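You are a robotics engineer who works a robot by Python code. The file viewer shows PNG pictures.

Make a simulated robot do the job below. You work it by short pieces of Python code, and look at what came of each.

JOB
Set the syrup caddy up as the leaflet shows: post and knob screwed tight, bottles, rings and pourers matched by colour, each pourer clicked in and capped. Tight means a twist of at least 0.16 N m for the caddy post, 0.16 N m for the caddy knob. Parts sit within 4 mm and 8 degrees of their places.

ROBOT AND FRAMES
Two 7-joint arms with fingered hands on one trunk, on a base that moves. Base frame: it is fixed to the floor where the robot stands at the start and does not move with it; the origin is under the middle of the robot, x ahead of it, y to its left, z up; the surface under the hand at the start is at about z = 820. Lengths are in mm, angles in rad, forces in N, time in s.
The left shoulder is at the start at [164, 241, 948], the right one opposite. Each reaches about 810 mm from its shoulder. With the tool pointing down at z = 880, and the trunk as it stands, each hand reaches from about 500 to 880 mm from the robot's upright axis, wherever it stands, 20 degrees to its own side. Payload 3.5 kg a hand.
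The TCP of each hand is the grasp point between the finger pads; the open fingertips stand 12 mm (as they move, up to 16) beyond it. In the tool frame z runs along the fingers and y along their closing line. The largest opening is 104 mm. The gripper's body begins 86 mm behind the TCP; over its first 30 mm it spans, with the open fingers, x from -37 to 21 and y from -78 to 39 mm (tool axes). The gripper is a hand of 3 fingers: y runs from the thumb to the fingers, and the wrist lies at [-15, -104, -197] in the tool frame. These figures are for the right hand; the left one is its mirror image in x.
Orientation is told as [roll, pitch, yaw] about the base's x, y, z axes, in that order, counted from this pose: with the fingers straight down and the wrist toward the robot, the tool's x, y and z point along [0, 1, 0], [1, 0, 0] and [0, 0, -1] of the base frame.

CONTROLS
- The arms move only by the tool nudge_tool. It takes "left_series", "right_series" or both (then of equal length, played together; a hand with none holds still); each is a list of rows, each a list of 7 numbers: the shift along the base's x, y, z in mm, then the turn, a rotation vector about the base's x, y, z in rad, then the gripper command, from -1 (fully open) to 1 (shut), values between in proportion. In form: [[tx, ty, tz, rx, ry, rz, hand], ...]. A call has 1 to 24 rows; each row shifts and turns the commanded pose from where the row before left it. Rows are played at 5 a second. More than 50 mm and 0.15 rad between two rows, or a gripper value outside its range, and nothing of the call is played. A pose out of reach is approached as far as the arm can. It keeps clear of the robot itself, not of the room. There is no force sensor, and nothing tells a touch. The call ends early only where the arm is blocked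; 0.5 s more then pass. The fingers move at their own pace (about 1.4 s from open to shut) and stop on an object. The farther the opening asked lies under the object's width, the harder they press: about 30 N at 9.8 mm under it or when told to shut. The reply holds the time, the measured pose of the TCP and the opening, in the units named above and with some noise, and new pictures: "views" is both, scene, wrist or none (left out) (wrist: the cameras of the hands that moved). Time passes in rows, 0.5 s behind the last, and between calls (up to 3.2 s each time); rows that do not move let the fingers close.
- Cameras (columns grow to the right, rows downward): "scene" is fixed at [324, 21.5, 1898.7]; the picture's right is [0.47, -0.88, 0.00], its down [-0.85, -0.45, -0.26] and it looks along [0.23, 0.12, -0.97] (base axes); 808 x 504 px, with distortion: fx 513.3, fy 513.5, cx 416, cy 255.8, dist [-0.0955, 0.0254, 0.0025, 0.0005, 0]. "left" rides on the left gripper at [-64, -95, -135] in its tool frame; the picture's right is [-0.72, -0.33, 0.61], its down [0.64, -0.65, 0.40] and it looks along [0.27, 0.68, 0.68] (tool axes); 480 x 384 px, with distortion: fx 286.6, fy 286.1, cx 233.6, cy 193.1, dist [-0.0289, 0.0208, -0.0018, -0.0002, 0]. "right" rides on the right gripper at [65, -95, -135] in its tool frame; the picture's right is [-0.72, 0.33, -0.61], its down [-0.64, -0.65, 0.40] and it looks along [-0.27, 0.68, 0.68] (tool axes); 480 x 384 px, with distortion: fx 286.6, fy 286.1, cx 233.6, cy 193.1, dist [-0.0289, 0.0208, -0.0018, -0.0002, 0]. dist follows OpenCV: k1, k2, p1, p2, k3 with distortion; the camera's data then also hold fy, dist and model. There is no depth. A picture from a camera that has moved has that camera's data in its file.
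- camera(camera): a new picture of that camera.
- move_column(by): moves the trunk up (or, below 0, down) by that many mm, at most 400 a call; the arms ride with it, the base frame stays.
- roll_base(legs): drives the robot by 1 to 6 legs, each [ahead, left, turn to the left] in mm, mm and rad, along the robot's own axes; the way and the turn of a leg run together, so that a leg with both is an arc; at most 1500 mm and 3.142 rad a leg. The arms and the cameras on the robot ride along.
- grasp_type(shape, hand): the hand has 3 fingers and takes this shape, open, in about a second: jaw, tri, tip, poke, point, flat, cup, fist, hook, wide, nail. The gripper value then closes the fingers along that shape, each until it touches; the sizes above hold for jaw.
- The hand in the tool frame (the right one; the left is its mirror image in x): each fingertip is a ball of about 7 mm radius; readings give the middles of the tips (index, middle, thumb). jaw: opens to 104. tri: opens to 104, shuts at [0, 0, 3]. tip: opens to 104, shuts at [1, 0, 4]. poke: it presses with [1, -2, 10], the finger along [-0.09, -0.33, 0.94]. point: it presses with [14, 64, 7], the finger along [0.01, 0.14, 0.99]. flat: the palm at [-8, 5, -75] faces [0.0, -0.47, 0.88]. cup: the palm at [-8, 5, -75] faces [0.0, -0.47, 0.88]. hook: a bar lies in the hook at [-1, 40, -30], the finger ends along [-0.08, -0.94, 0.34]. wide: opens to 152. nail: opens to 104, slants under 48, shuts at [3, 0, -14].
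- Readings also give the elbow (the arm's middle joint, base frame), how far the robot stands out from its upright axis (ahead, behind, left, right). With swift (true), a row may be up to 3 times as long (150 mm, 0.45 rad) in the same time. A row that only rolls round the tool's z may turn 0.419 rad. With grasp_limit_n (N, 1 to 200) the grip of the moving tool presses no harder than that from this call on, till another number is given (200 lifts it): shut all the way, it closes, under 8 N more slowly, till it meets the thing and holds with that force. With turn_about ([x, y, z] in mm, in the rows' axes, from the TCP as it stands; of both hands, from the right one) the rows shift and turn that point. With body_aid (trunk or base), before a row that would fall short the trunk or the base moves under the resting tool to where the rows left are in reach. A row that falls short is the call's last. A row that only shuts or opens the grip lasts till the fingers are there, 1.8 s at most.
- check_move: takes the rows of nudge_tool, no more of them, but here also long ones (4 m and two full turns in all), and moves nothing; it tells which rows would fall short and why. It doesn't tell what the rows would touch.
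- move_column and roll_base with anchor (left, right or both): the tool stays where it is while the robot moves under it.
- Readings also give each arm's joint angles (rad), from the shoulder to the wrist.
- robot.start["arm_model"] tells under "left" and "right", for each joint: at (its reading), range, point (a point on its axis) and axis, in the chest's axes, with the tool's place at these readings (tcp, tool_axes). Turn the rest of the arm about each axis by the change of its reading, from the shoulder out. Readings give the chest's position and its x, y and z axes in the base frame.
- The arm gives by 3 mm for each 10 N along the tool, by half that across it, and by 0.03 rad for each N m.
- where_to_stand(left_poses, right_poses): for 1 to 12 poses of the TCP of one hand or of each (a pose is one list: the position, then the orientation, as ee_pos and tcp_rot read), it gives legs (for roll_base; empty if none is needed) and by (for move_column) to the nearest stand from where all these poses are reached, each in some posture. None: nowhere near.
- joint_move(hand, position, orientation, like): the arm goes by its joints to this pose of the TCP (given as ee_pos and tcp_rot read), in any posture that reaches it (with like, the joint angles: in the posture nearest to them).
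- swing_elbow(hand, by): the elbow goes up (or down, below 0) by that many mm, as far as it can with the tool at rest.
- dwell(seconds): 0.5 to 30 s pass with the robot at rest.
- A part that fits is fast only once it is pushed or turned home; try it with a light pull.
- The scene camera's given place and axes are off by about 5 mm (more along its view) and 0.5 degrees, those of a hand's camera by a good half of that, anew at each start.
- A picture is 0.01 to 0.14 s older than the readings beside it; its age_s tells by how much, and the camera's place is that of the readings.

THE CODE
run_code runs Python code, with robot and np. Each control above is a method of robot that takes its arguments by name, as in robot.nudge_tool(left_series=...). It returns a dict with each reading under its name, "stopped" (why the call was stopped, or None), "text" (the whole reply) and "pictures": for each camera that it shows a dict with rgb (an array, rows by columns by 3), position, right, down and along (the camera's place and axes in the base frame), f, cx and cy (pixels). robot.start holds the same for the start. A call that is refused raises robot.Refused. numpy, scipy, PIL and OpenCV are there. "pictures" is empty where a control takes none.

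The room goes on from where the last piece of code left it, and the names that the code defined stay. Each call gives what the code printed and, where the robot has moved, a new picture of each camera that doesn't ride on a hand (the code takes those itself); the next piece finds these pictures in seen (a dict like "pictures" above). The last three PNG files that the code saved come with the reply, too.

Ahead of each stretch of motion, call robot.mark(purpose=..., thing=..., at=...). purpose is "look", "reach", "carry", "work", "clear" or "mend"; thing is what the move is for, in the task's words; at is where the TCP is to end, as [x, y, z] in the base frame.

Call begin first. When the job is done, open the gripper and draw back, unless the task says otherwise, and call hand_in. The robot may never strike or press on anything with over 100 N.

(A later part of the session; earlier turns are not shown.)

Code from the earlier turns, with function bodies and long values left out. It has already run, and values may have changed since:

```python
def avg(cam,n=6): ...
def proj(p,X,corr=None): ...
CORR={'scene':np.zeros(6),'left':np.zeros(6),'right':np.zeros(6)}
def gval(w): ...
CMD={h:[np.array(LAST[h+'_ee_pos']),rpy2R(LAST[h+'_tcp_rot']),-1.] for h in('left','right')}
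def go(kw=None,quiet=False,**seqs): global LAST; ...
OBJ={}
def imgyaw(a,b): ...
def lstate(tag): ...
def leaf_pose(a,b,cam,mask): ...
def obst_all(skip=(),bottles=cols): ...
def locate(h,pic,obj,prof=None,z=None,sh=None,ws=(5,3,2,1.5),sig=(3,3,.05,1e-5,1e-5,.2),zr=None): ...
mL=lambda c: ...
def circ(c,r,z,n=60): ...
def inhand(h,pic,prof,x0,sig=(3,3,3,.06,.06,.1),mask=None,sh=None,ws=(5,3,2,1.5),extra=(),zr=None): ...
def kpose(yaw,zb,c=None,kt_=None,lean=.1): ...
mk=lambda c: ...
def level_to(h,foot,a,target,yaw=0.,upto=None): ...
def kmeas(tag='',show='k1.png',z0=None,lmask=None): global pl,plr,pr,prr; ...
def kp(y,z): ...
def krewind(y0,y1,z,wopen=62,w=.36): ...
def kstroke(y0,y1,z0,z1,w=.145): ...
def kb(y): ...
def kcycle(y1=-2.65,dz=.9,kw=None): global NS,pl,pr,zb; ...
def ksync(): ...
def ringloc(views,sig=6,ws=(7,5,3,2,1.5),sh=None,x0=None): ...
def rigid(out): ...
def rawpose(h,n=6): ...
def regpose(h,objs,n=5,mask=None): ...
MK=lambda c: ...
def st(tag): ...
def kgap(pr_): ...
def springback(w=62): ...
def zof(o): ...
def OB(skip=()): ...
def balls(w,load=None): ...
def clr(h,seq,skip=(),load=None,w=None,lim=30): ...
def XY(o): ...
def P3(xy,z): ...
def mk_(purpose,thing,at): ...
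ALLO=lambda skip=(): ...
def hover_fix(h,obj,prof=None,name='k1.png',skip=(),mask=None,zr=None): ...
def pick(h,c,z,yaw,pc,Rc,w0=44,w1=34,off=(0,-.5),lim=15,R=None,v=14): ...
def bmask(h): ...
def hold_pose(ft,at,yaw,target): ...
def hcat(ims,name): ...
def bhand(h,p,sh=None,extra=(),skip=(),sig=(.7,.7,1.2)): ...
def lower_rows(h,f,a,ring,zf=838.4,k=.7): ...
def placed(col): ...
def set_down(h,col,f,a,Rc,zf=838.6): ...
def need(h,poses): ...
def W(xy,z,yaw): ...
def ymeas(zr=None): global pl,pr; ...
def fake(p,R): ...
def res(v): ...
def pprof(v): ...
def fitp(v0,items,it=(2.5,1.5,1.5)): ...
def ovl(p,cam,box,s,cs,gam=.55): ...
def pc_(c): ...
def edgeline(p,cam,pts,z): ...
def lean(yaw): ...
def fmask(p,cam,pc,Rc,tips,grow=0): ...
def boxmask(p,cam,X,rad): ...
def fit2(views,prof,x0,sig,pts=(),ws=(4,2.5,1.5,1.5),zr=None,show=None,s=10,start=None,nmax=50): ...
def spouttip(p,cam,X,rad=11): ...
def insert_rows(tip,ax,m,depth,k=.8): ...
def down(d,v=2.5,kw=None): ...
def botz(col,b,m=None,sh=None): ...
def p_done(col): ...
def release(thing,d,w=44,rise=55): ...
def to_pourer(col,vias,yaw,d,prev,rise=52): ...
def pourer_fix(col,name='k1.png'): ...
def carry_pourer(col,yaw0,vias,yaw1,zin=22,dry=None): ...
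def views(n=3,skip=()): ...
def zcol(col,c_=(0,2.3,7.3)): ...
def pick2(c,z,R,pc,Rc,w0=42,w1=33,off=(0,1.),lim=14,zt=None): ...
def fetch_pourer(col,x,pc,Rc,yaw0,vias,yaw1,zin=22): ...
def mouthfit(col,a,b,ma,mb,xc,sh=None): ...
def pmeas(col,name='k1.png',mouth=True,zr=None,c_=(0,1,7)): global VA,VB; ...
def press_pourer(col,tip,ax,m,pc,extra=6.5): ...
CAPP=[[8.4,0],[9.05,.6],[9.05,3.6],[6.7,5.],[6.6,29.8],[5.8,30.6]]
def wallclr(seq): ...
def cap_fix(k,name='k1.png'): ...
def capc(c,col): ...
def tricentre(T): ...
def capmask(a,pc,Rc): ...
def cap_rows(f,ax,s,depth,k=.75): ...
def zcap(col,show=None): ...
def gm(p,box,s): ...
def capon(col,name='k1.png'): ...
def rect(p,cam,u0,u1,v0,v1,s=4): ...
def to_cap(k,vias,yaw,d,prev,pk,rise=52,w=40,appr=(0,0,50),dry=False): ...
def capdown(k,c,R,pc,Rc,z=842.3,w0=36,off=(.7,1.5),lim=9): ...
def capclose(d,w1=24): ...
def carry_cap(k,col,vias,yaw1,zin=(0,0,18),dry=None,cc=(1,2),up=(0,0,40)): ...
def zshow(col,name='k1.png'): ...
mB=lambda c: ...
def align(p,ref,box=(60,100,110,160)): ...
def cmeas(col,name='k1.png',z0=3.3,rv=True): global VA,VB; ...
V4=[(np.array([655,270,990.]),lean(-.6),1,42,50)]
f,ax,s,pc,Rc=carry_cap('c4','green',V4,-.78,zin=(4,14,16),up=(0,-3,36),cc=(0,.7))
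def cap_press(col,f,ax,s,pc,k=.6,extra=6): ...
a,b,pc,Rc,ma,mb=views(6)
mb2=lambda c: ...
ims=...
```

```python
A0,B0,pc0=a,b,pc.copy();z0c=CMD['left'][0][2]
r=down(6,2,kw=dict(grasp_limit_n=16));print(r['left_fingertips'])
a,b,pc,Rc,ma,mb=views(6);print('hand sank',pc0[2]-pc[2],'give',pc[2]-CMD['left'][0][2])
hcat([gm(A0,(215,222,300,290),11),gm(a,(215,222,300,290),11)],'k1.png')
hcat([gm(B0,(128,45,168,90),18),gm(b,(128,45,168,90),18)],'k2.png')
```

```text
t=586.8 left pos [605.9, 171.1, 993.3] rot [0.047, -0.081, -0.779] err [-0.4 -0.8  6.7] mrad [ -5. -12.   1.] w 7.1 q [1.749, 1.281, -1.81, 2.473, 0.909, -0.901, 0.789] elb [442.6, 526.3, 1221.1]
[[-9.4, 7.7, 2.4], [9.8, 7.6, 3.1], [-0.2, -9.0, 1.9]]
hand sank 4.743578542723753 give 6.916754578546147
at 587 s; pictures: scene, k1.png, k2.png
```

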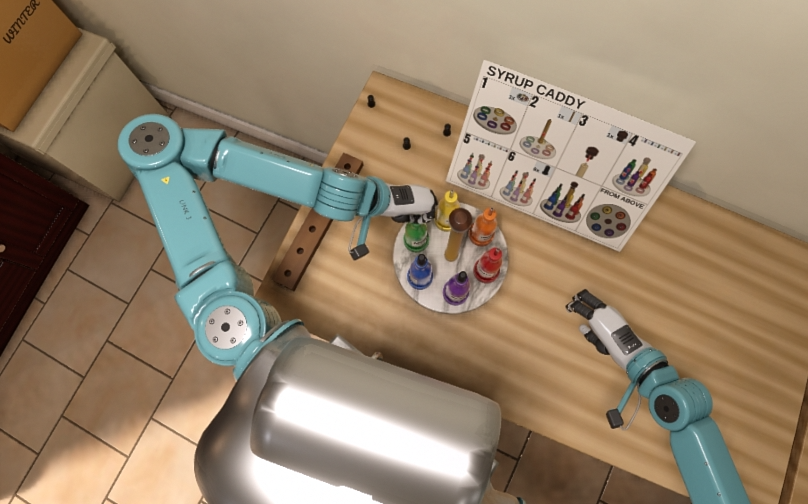

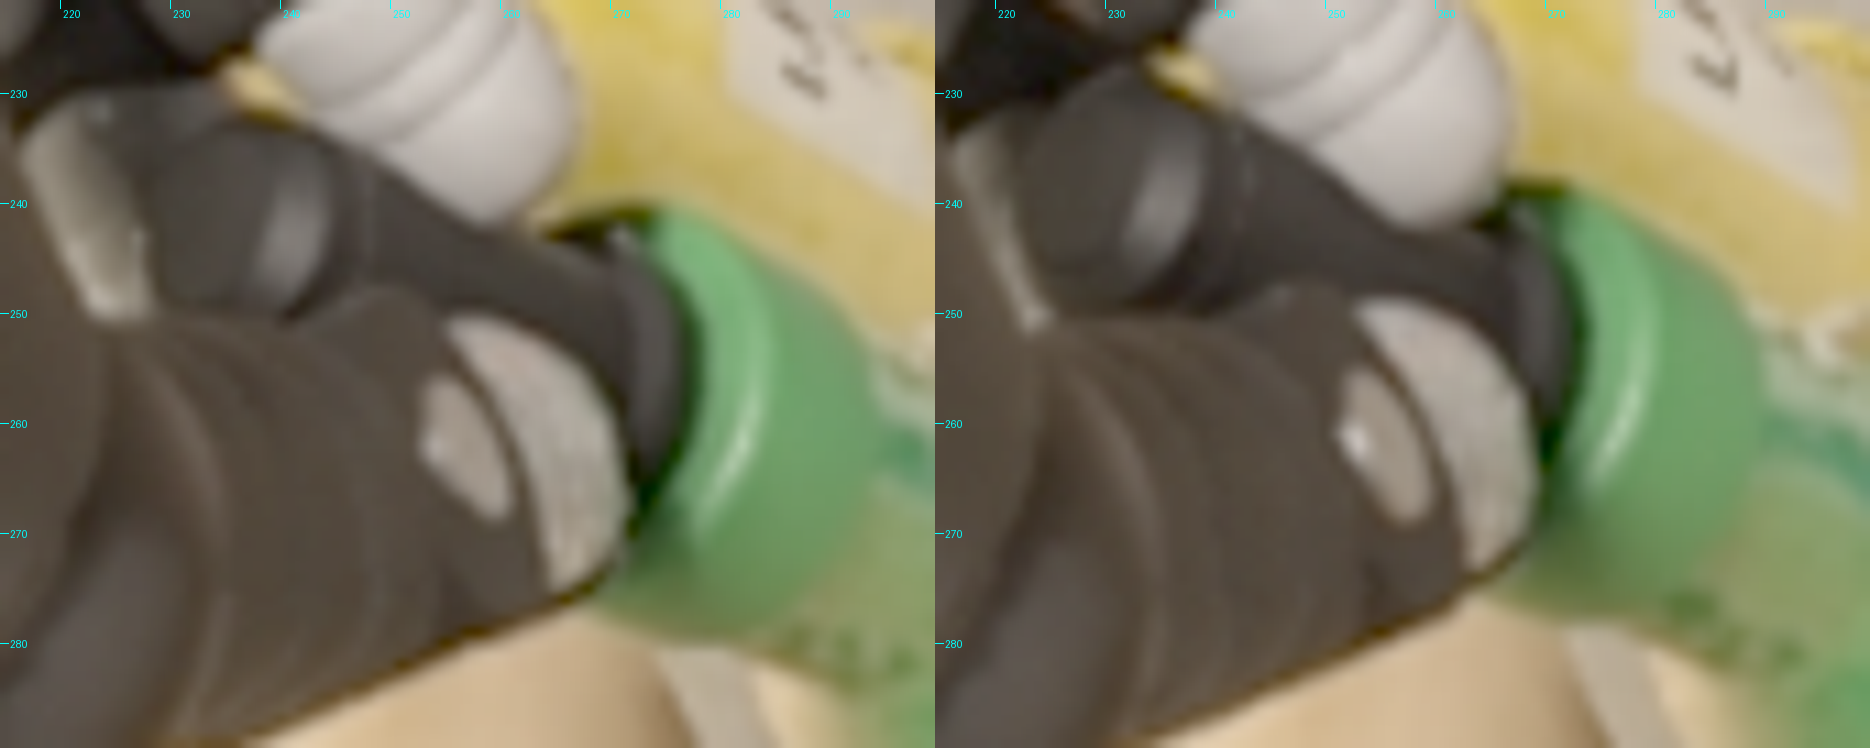

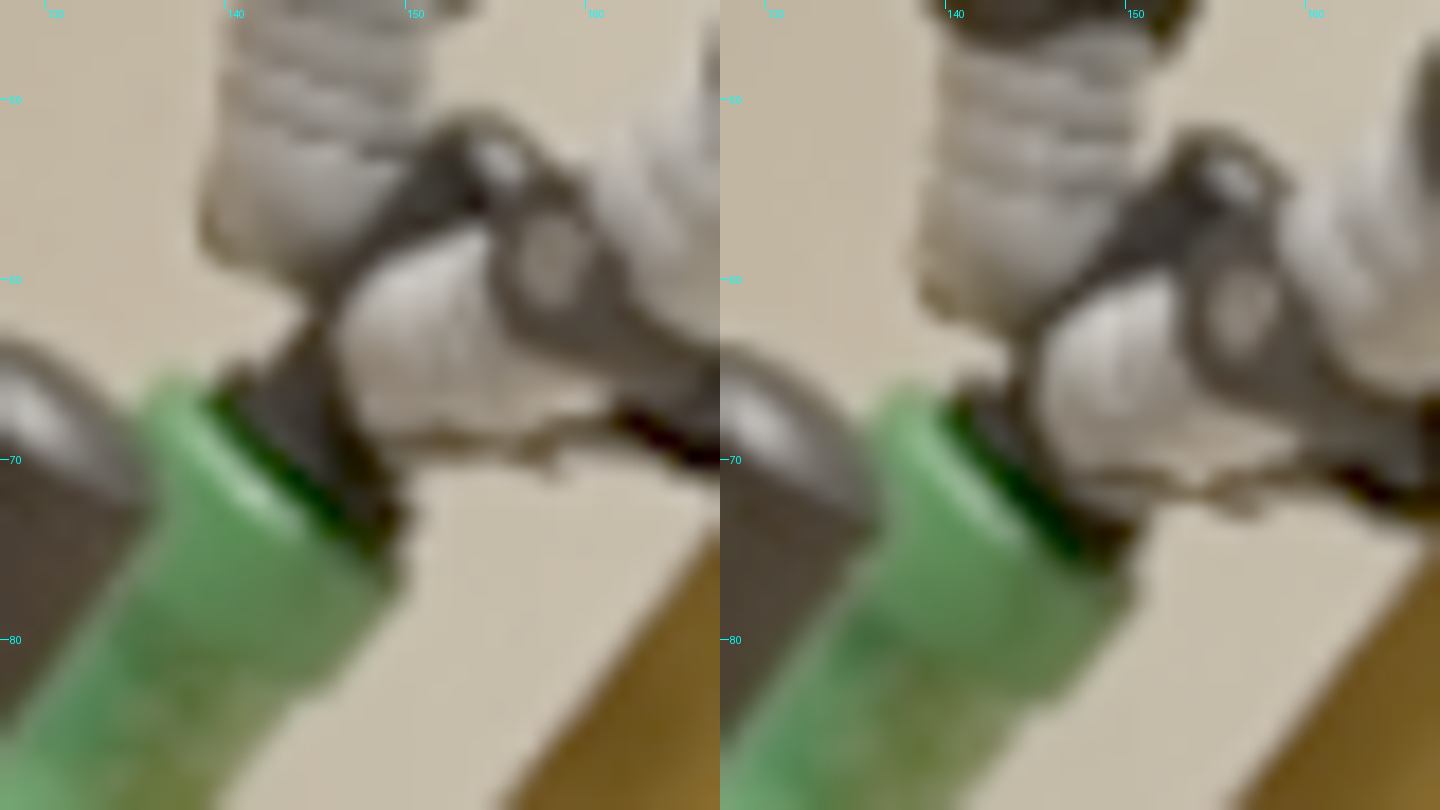

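```python
A1,B1,pc1=a,b,pc.copy()
r=down(7,2.4);print(r['left_fingertips'])
a,b,pc,Rc,ma,mb=views(6);print('hand sank',pc1[2]-pc[2],'give',pc[2]-CMD['left'][0][2])
hcat([gm(A1,(215,222,300,290),11),gm(a,(215,222,300,290),11)],'k1.png')
hcat([gm(B1,(128,45,168,90),18),gm(b,(128,45,168,90),18)],'k2.png')
```

```text
t=587.7 left pos [606.2, 170.6, 990.6] rot [0.049, -0.087, -0.777] err [-0.1 -1.3 11. ] mrad [ -8. -18.   4.] w 7.3 q [1.735, 1.279, -1.813, 2.471, 0.885, -0.892, 0.796] elb [438.4, 523.7, 1220.0]
[[-9.4, 7.7, 2.4], [9.8, 7.6, 3.1], [0.1, -9.9, 1.9]]
hand sank 3.299875334398962 give 10.616879244147185
at 588 s; pictures: scene, k1.png, k2.png
```

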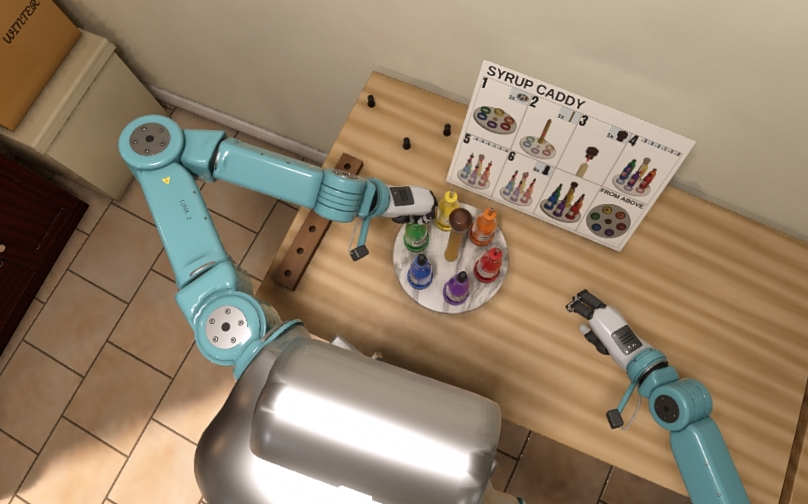

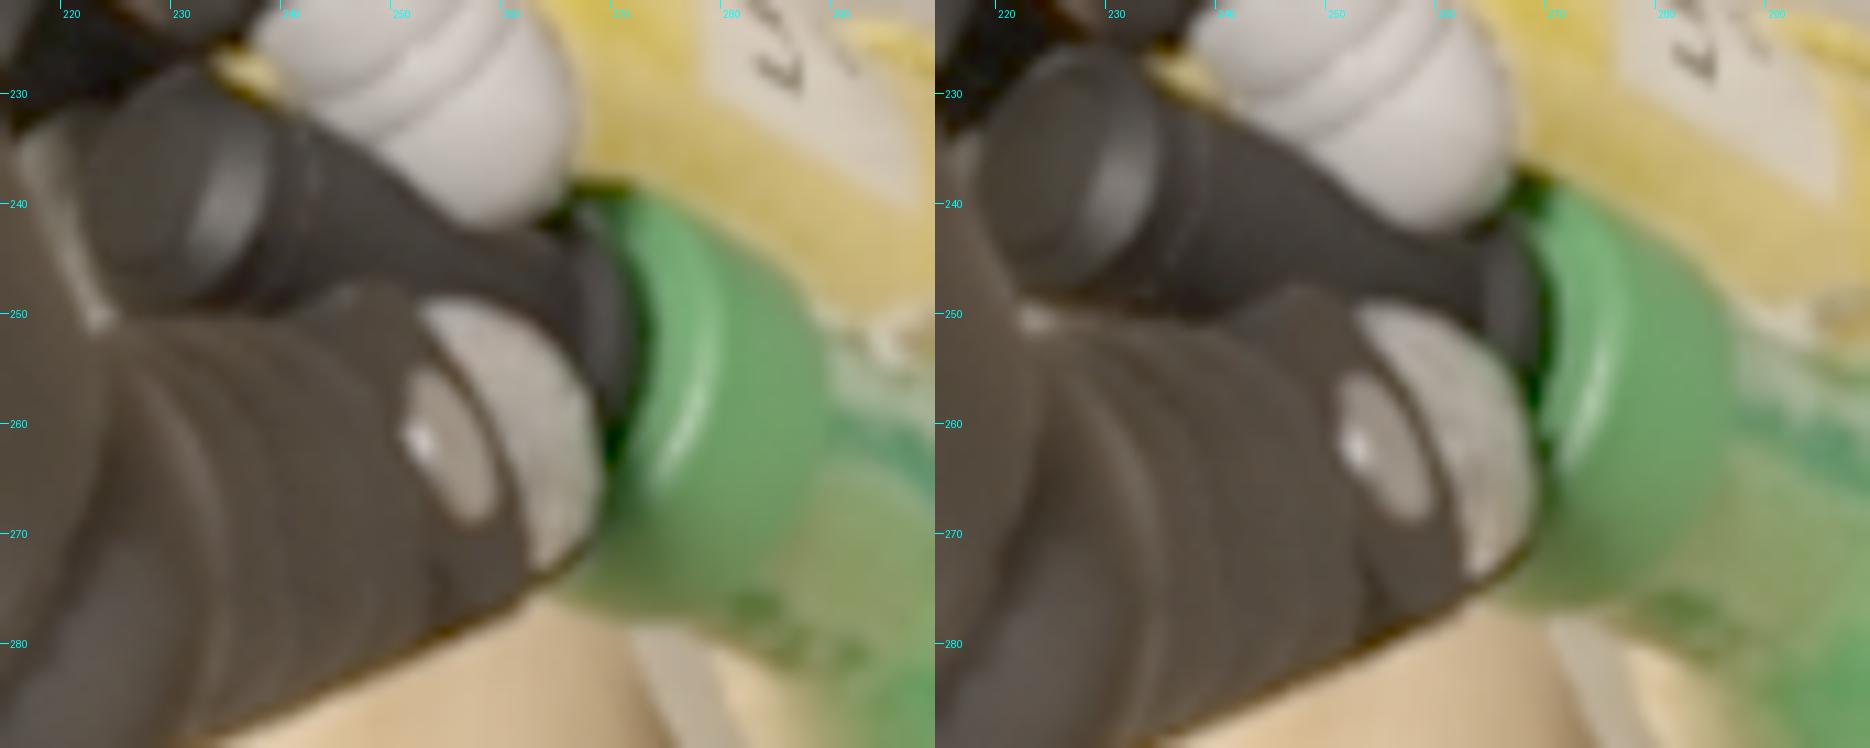

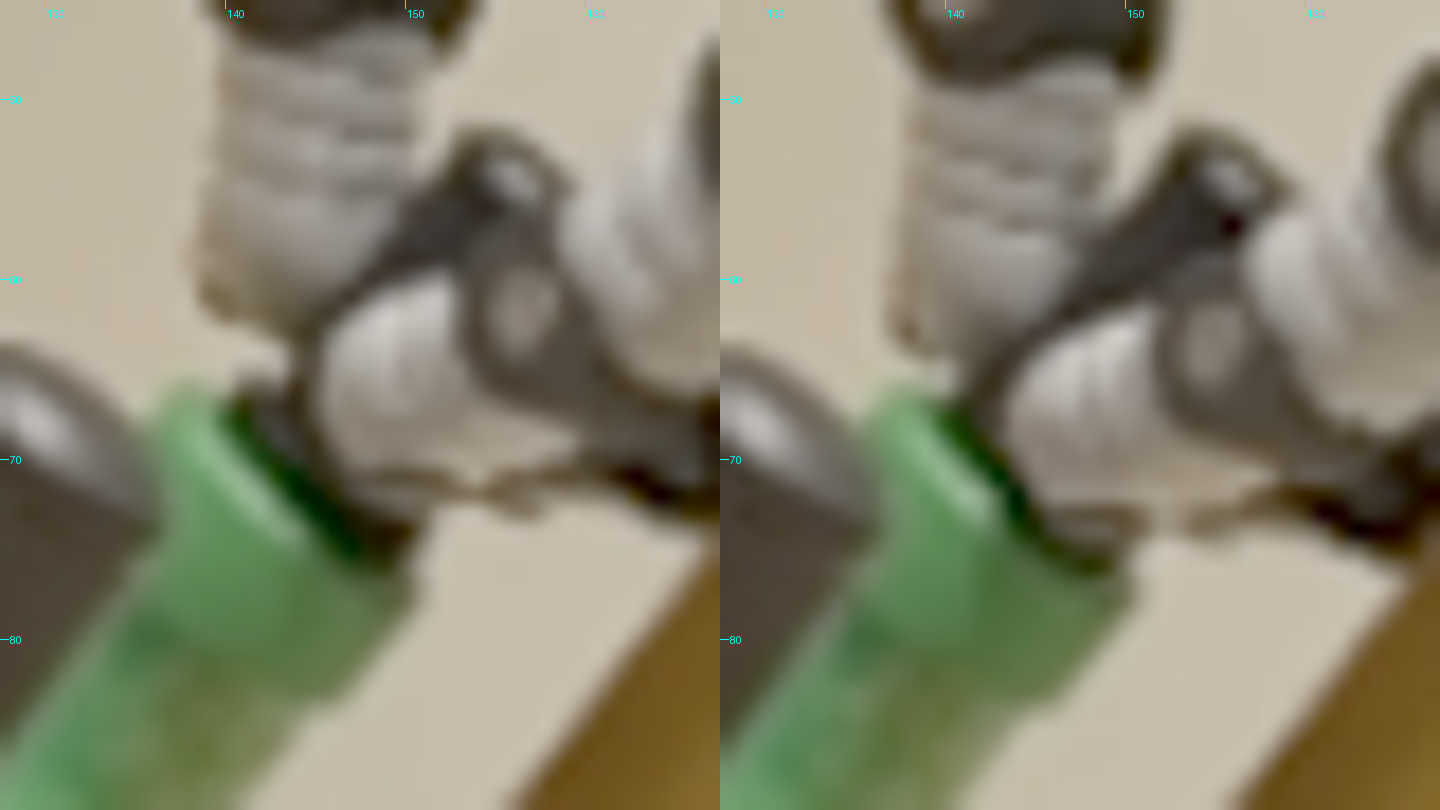

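```python
A2,B2,pc2=a,b,pc.copy()
r=down(-15.2,4,kw=dict(grasp_limit_n=10));print(r['left_fingertips'])
a,b,pc,Rc,ma,mb=views(6);print('hand rose',pc[2]-pc2[2],'give',pc[2]-CMD['left'][0][2])
hcat([gm(A2,(210,218,305,295),10),gm(a,(210,218,305,295),10)],'k1.png')
hcat([gm(B2,(120,40,170,100),15),gm(b,(120,40,170,100),15)],'k2.png')
```

```text
t=589.0 left pos [603.7, 172.5, 995.8] rot [0.046, -0.074, -0.776] err [-2.6  0.6  1. ] mrad [-1. -7.  4.] w 5.5 q [1.752, 1.286, -1.798, 2.473, 0.935, -0.909, 0.775] elb [439.4, 526.7, 1220.8]
[[-9.0, 9.5, 4.3], [9.4, 8.9, 4.1], [-0.6, -11.1, 2.8]]
hand rose 5.283930232166313 give 0.7008094763134523
at 589 s; pictures: scene, k1.png, k2.png
```

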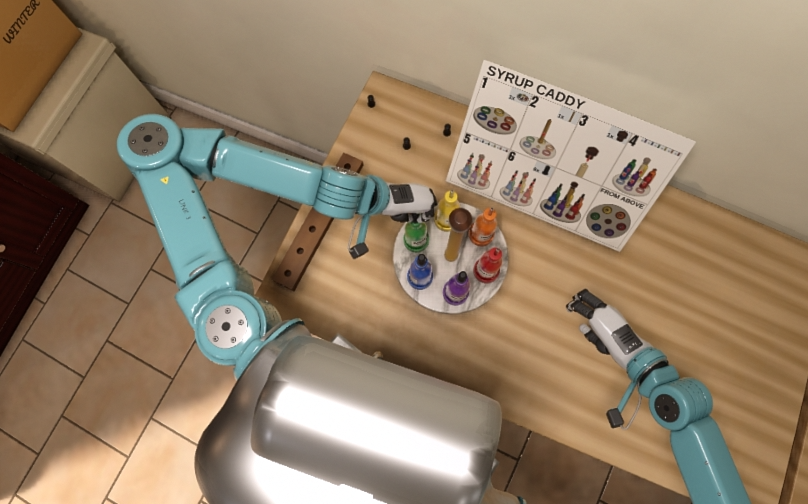

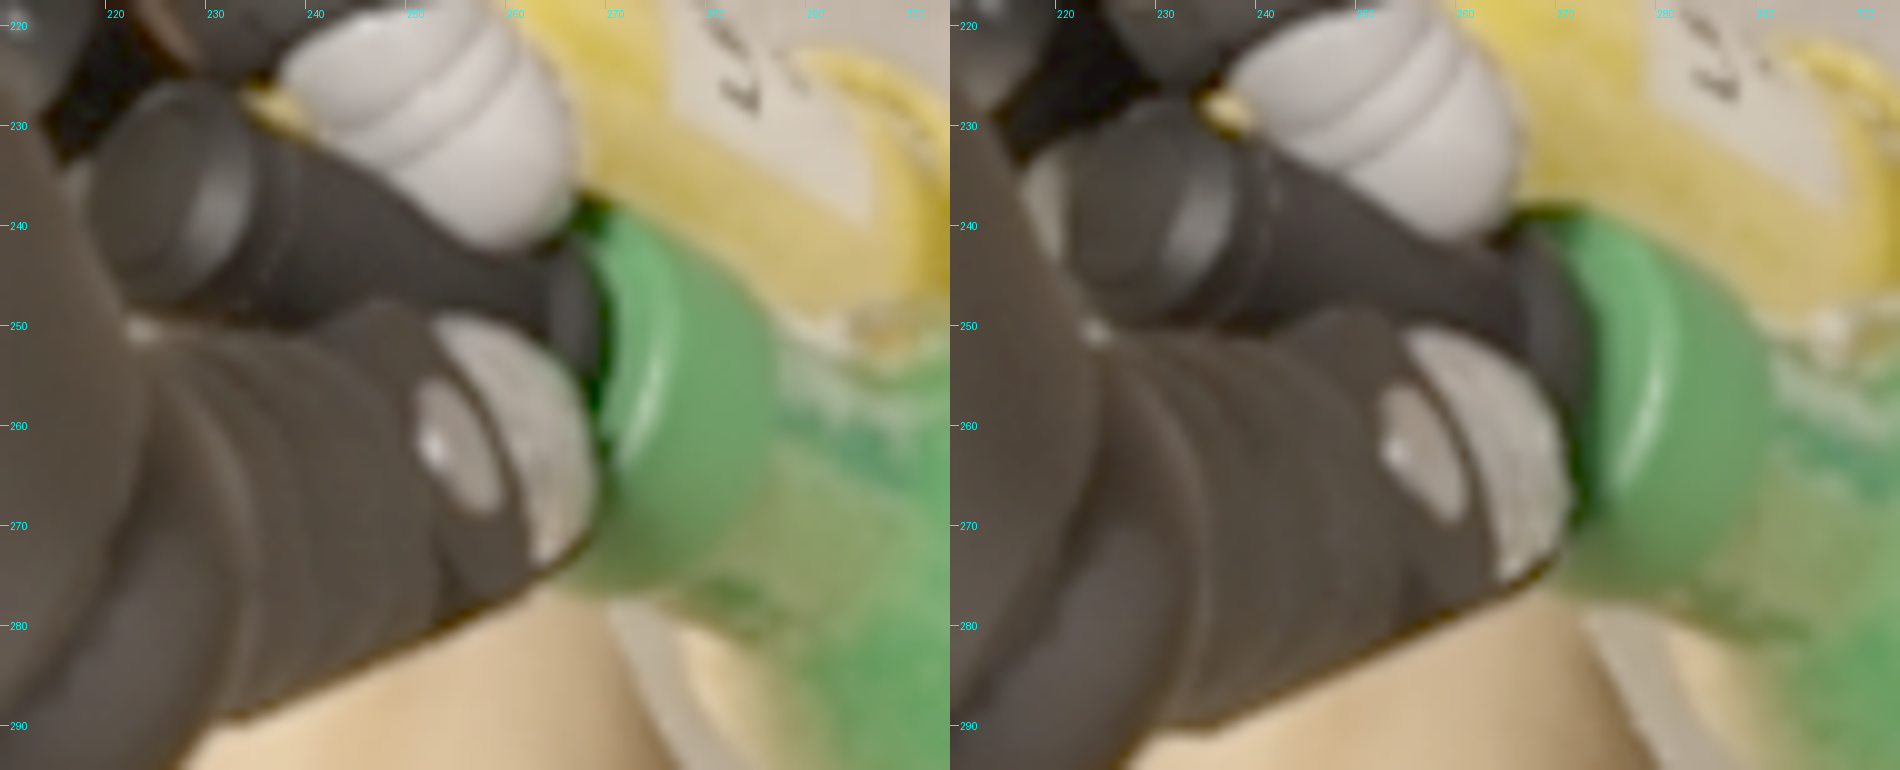

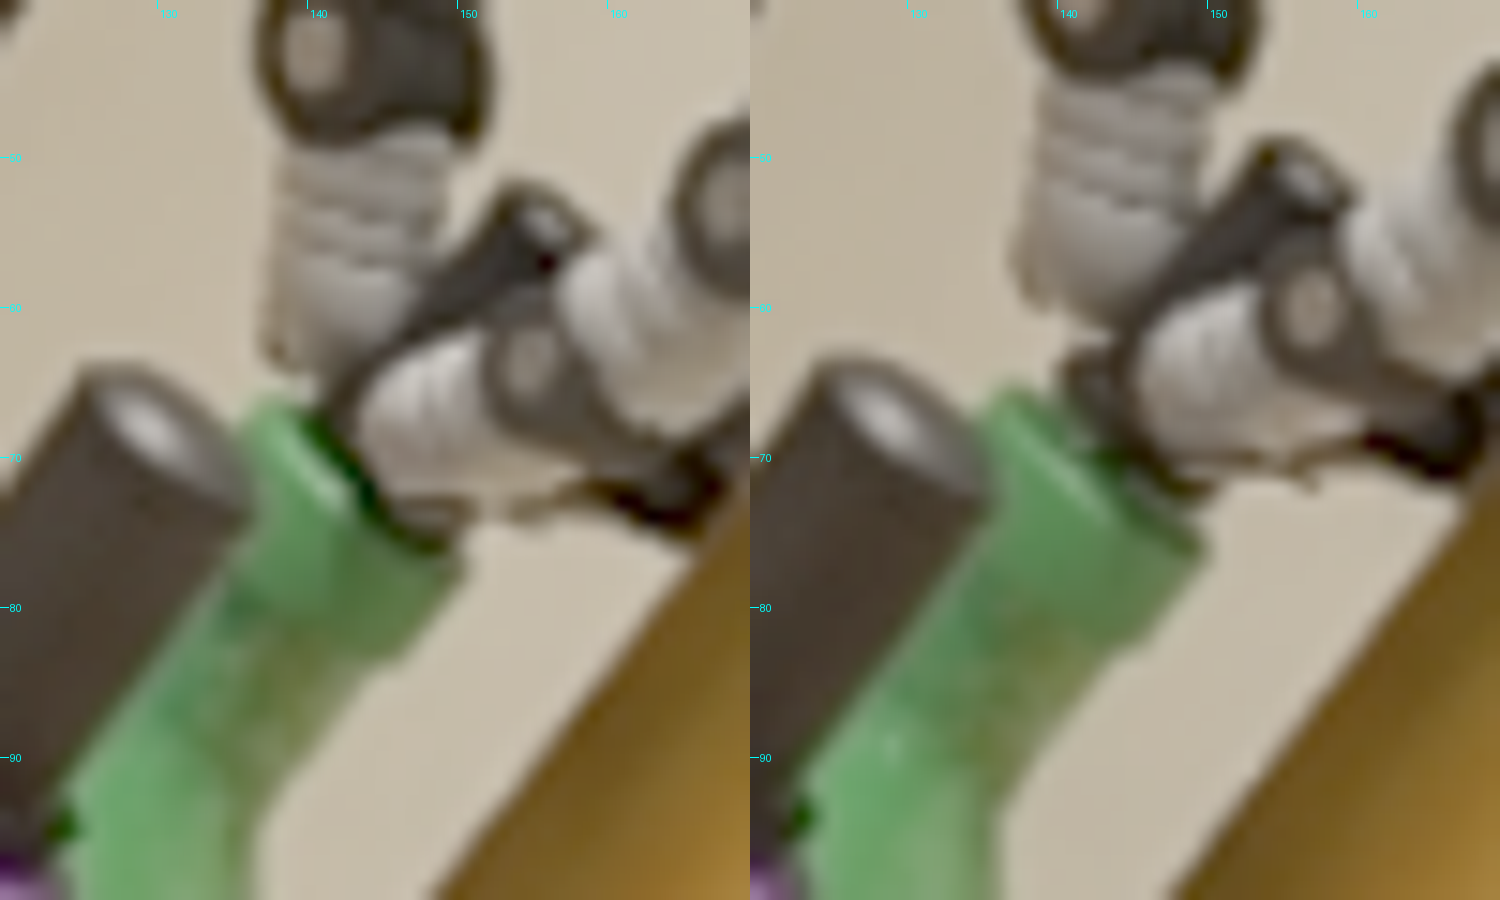

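```python
r=down(7.5,3);print(r['left_fingertips'])
a,b,pc,Rc,ma,mb=views(4);print('give',pc[2]-CMD['left'][0][2],pc)
hcat([gm(a,(210,218,305,295),10),gm(b,(120,40,170,100),13)],'k1.png')
OBJ['c4']=['cap','oncollar',np.array([605.6,170.7])]
V=[(np.array([690,240,1035.]),lean(-.75),gval(40),45,50)]
to_cap('c2',V,-.7,-3,'green','c4',rise=54,appr=(-10,-6,50),dry=True)
V2=[(np.array([765,235,1010.]),lean(-.7),1,42,60),(np.array([722,110,1066.]),lean(-.5),1,42,50),(np.array([690,12,1062.]),lean(-.25),1,40,40)]
carry_cap('c2','red',V2,-.2,zin=(14,0,18),dry=[P3(XY('c2'),842.3),lean(-.7),1.],up=(0,0,36),cc=(0,.7))
```

```text
t=590.1 left pos [606.3, 171.9, 991.3] rot [0.045, -0.077, -0.777] err [ 0. -0.  4.] mrad [-4. -8.  3.] w 6.1 q [1.733, 1.283, -1.801, 2.473, 0.902, -0.902, 0.789] elb [439.6, 525.4, 1221.9]
[[-8.5, 8.3, 3.7], [8.6, 8.2, 3.6], [-0.2, -11.0, 2.3]]
give 3.2877164614087633 [604.97 171.73 990.59]
12 {'post': (25, 0, 5), 'knob': (17, 1, 5), 'B_green_n': (20, 0, 7), 'P_green': (11, 0, 7), 'P_green_s': (14, 0, 7), 'c4': (11, 0, 7), 'c2': (19, 11, 7)} 247 wall 96 every row is in reach
17 {'P_red_s': (-1, 16, 17), 'P_red': (22, 16, 17)} 323 wall 102 every row is in reach
at 590 s; pictures: scene, k1.png
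```

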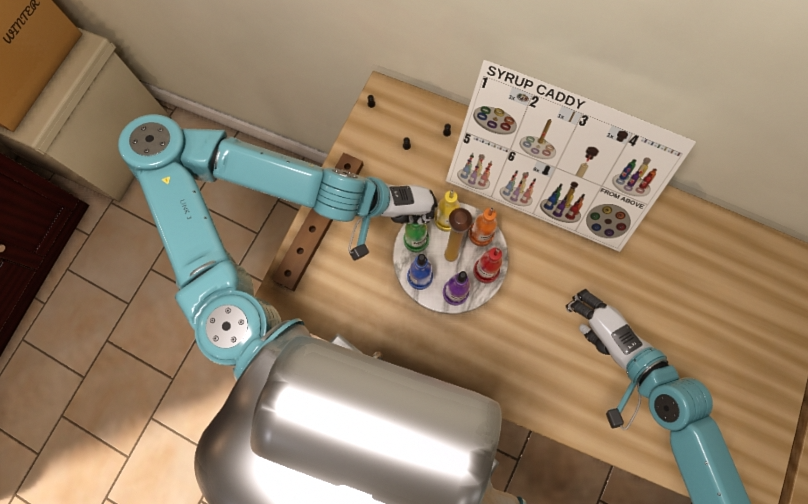

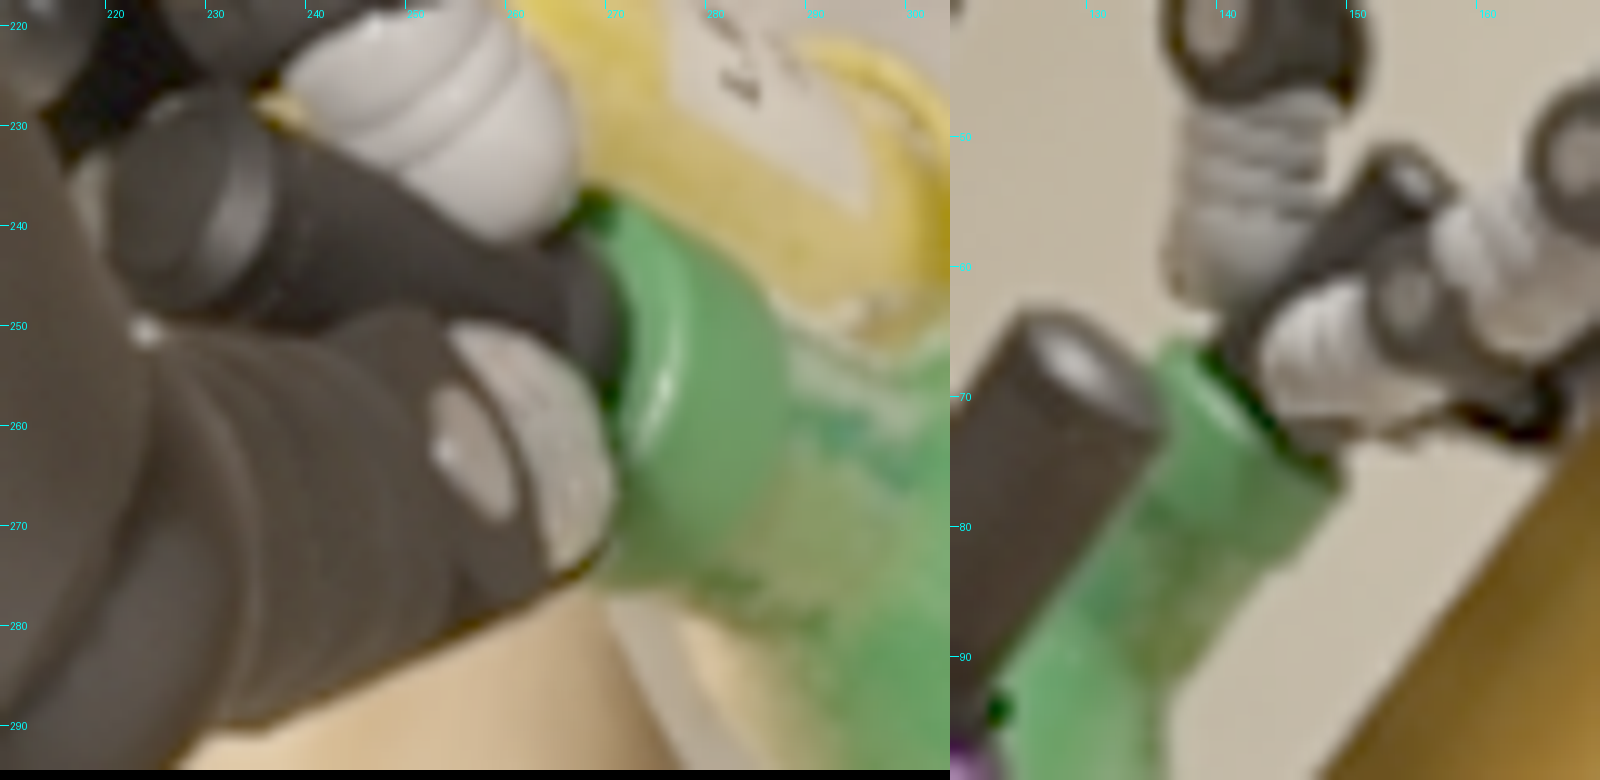

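```python
r=to_cap('c2',V,-.7,-3,'green','c4',rise=54,appr=(-10,-6,50))
x,pc,Rc=cap_fix('c2','k2.png')
d=capdown('c2',x,lean(-.7),pc,Rc,off=(-.6,.3),w0=35)
assert np.abs(d).max()<4.5
r=capclose(d)
a=avg('left',4);b=avg('right',4);hcat([gm(a,(205,205,305,300),7),gm(b,(60,0,200,130),5.5)],'k2.png')
```

```text
12 {'post': (25, 0, 5), 'knob': (17, 1, 5), 'B_green_n': (20, 0, 7), 'P_green': (11, 0, 7), 'P_green_s': (14, 0, 7), 'c4': (11, 0, 7), 'c2': (19, 11, 7)} 247 wall 96 every row is in reach
t=594.8 left pos [800.5, 300.9, 874.0] rot [0.044, -0.043, -0.703] err [-1.8 -0.8  1. ] mrad [ 1. -5. -3.] w 39.6 q [1.504, 1.072, -1.826, 1.431, 1.688, -0.468, -0.284] elb [486.2, 485.5, 1182.3]
c2 [801.53 302.9  820.08] shift [-0.77  1.19] [84] 0.13 | tcp-cmd [-4.02  0.66  0.9 ]
t=596.1 left pos [806.3, 303.2, 844.0] rot [0.045, -0.042, -0.695] err [ 4.6 -0.4  1.7] mrad [ 3. -5.  5.] w 33.4 q [1.415, 1.018, -1.796, 1.333, 1.745, -0.419, -0.367] elb [496.0, 475.2, 1167.8]
c2 [801.29 302.43 820.08] shift [-0.24 -0.46] [60] 0.15 | tcp-cmd [ 2.56 -0.14  0.44]
cap in tool [-2.76 -1.77  2.82] z 842.750947745201 [[-9.4, 22.8, 4.3], [7.8, 24.1, 4.0], [0.4, -23.0, 2.1]]
trim [-2.97 -0.34 -0.45]
t=598.0 left pos [802.7, 303.0, 842.2] rot [0.042, -0.042, -0.695] err [ 4.  -0.6 -0.1] mrad [ 0. -3.  5.] w 5.0 q [1.415, 1.026, -1.803, 1.349, 1.73, -0.412, -0.351] elb [492.6, 475.2, 1165.9]
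[[-8.7, 9.3, 3.6], [9.2, 9.8, 3.2], [-0.2, -11.2, 3.3]] (array([0.49, 1.1 ]), np.float64(12.31581365422194))
at 598 s; pictures: scene, k1.png, k2.png
```

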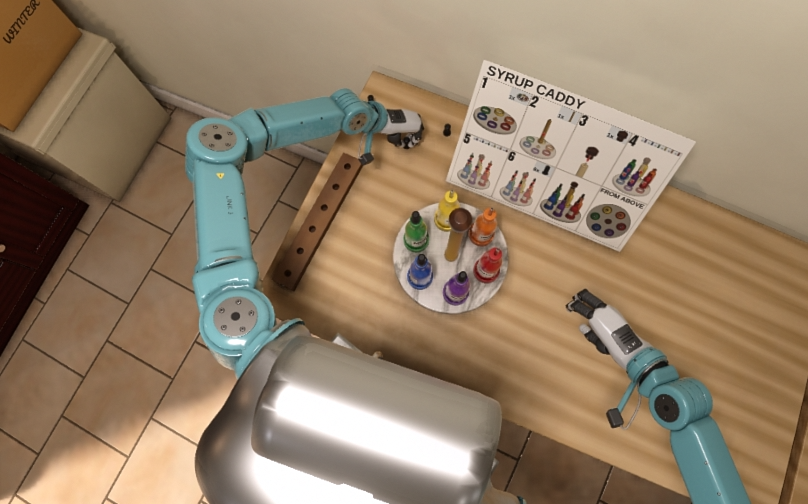

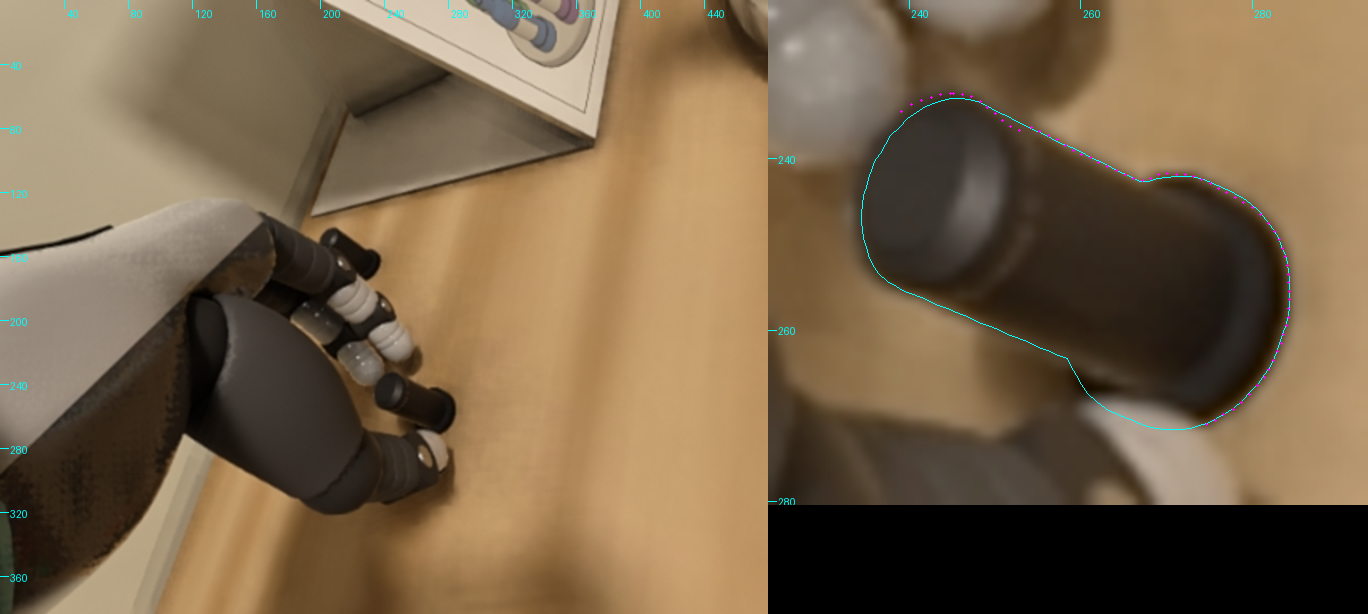

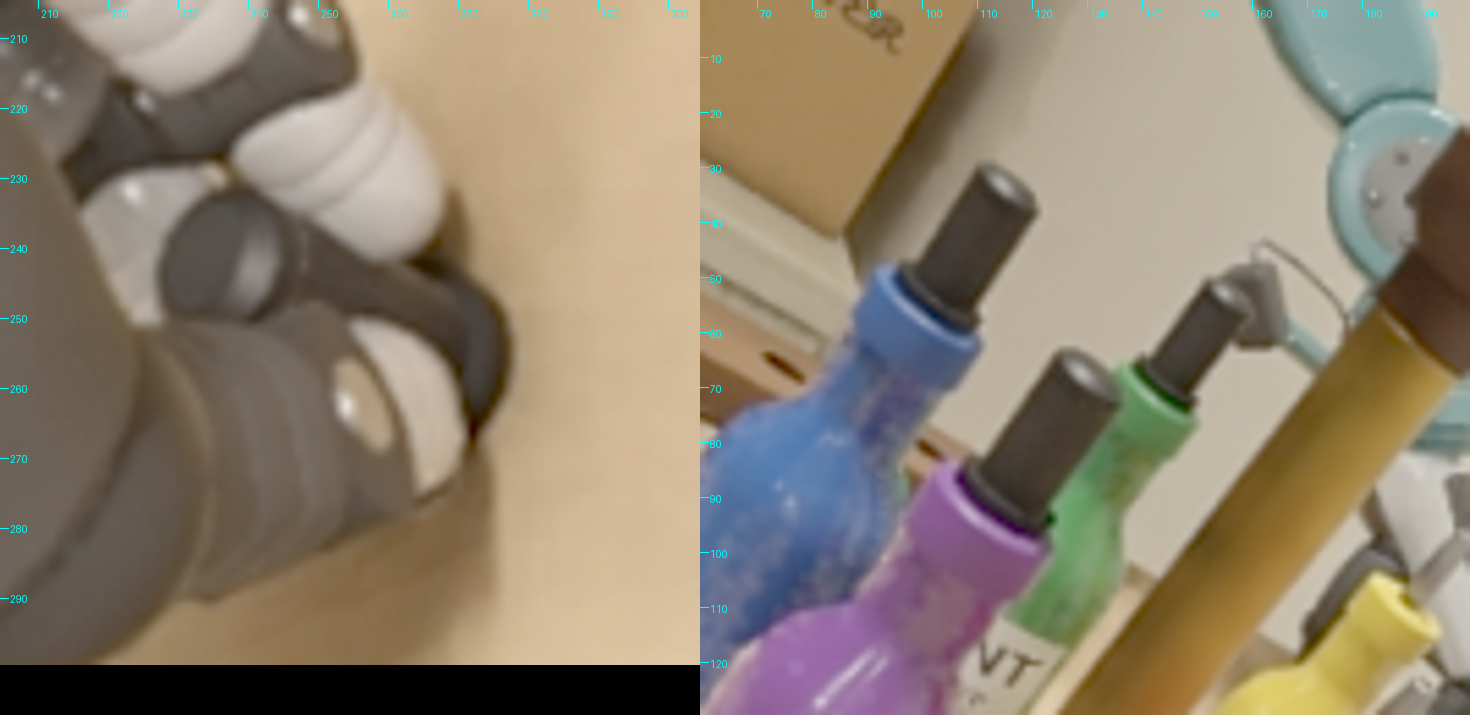

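```python
f,ax,s,pc,Rc=carry_cap('c2','red',V2,-.2,zin=(14,0,18),up=(0,0,36),cc=(.7,1.5))
```

```text
17 {'P_red_s': (-1, 16, 17), 'P_red': (22, 16, 17)} 322 wall 105 every row is in reach
t=601.8 left pos [622.0, 5.9, 1034.4] rot [0.034, -0.042, -0.195] err [ 4.8 -0.8  0.7] mrad [-6. -1.  5.] w 4.6 q [1.894, 0.384, -1.761, 2.162, 0.998, -1.536, 1.791] elb [577.3, 303.6, 1280.6]
[[-7.5, 7.7, 4.7], [9.3, 8.5, 4.0], [-0.2, -11.2, 3.3]] (array([1.27, 0.23]), np.float64(11.524172758601118))
cap foot [ 620.95    7.62 1011.25] tilt [ 65.18 -27.82] [34, 32] 0.23 | tool [1.14 2.1  3.77] [ 0.02  0.11 -0.99] tcp-cmd [ 2.56 -0.43  0.09] pc [ 619.72    6.29 1033.83]
spout tip [ 618.83    6.97 1002.44] [-0.15 -0.3   0.26] [55, 63] 0.13 cap-spout [2.12 0.66 8.8 ]
at 602 s; pictures: scene, k1.png
```

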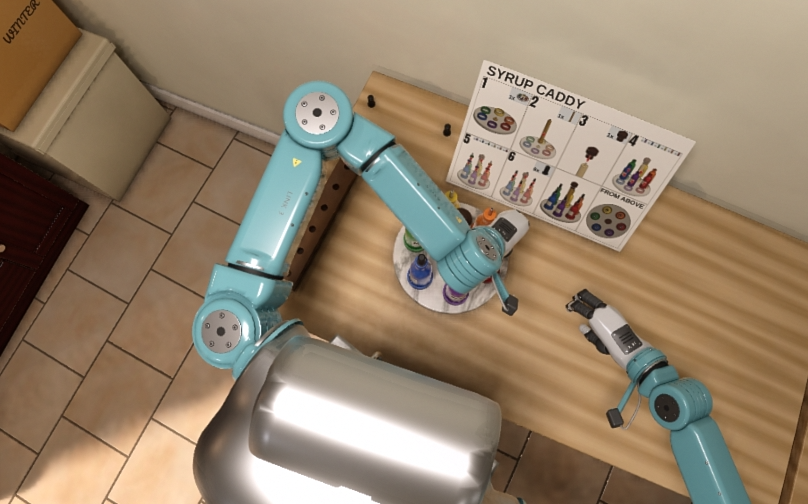

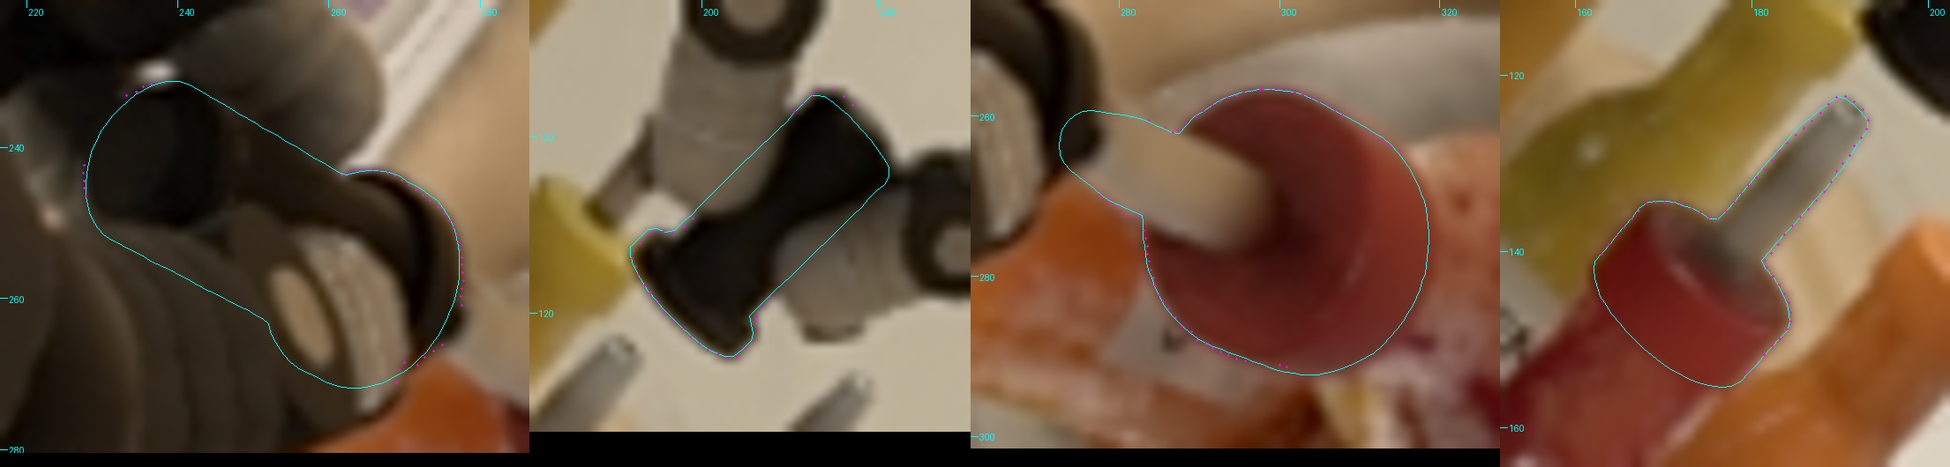

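```python
g=cap_press('red',f,ax,s,pc,extra=4)
OBJ['c2']=['cap','oncollar',s[:2].copy()]
V=[(np.array([704,25,1068.]),lean(-.35),gval(40),45,36),(np.array([735,130,1066.]),lean(-.5),gval(40),45,50),(np.array([790,255,1000.]),lean(-.5),gval(40),45,50)]
for yaw in (-.45,-.7,-1.0,-1.3,-1.6):
    sq=[(P3(XY('c3'),z),lean(yaw),gval(36)) for z in (900,873,843)];o_=CMD['left'];CMD['left']=list(sq[0]);print(yaw,clr('left',sq,skip=('c3',),lim=60),wallclr(sq));CMD['left']=o_
```

```text
t=604.3 left pos [617.2, 5.4, 996.7] rot [0.027, -0.089, -0.195] err [ 3.  -1.   3.2] mrad [-6. -6.  4.] w 5.3 q [1.827, 0.358, -1.854, 2.19, 0.841, -1.534, 1.89] elb [579.7, 297.3, 1258.0]
[[-9.1, 6.9, 4.0], [9.3, 8.5, 4.0], [0.7, -11.2, 3.2]]
give 2.9 tcp above collar 21.4
-0.45 {'leaflet': (16, 0, 10)} 22
-0.7 {'leaflet': (16, 0, 10)} 28
-1.0 {'leaflet': (15, 0, 10)} 36
-1.3 {'leaflet': (13, 0, 6)} 24
-1.6 {'leaflet': (8, 0, 6)} -9
at 604 s; pictures: scene, k1.png
```

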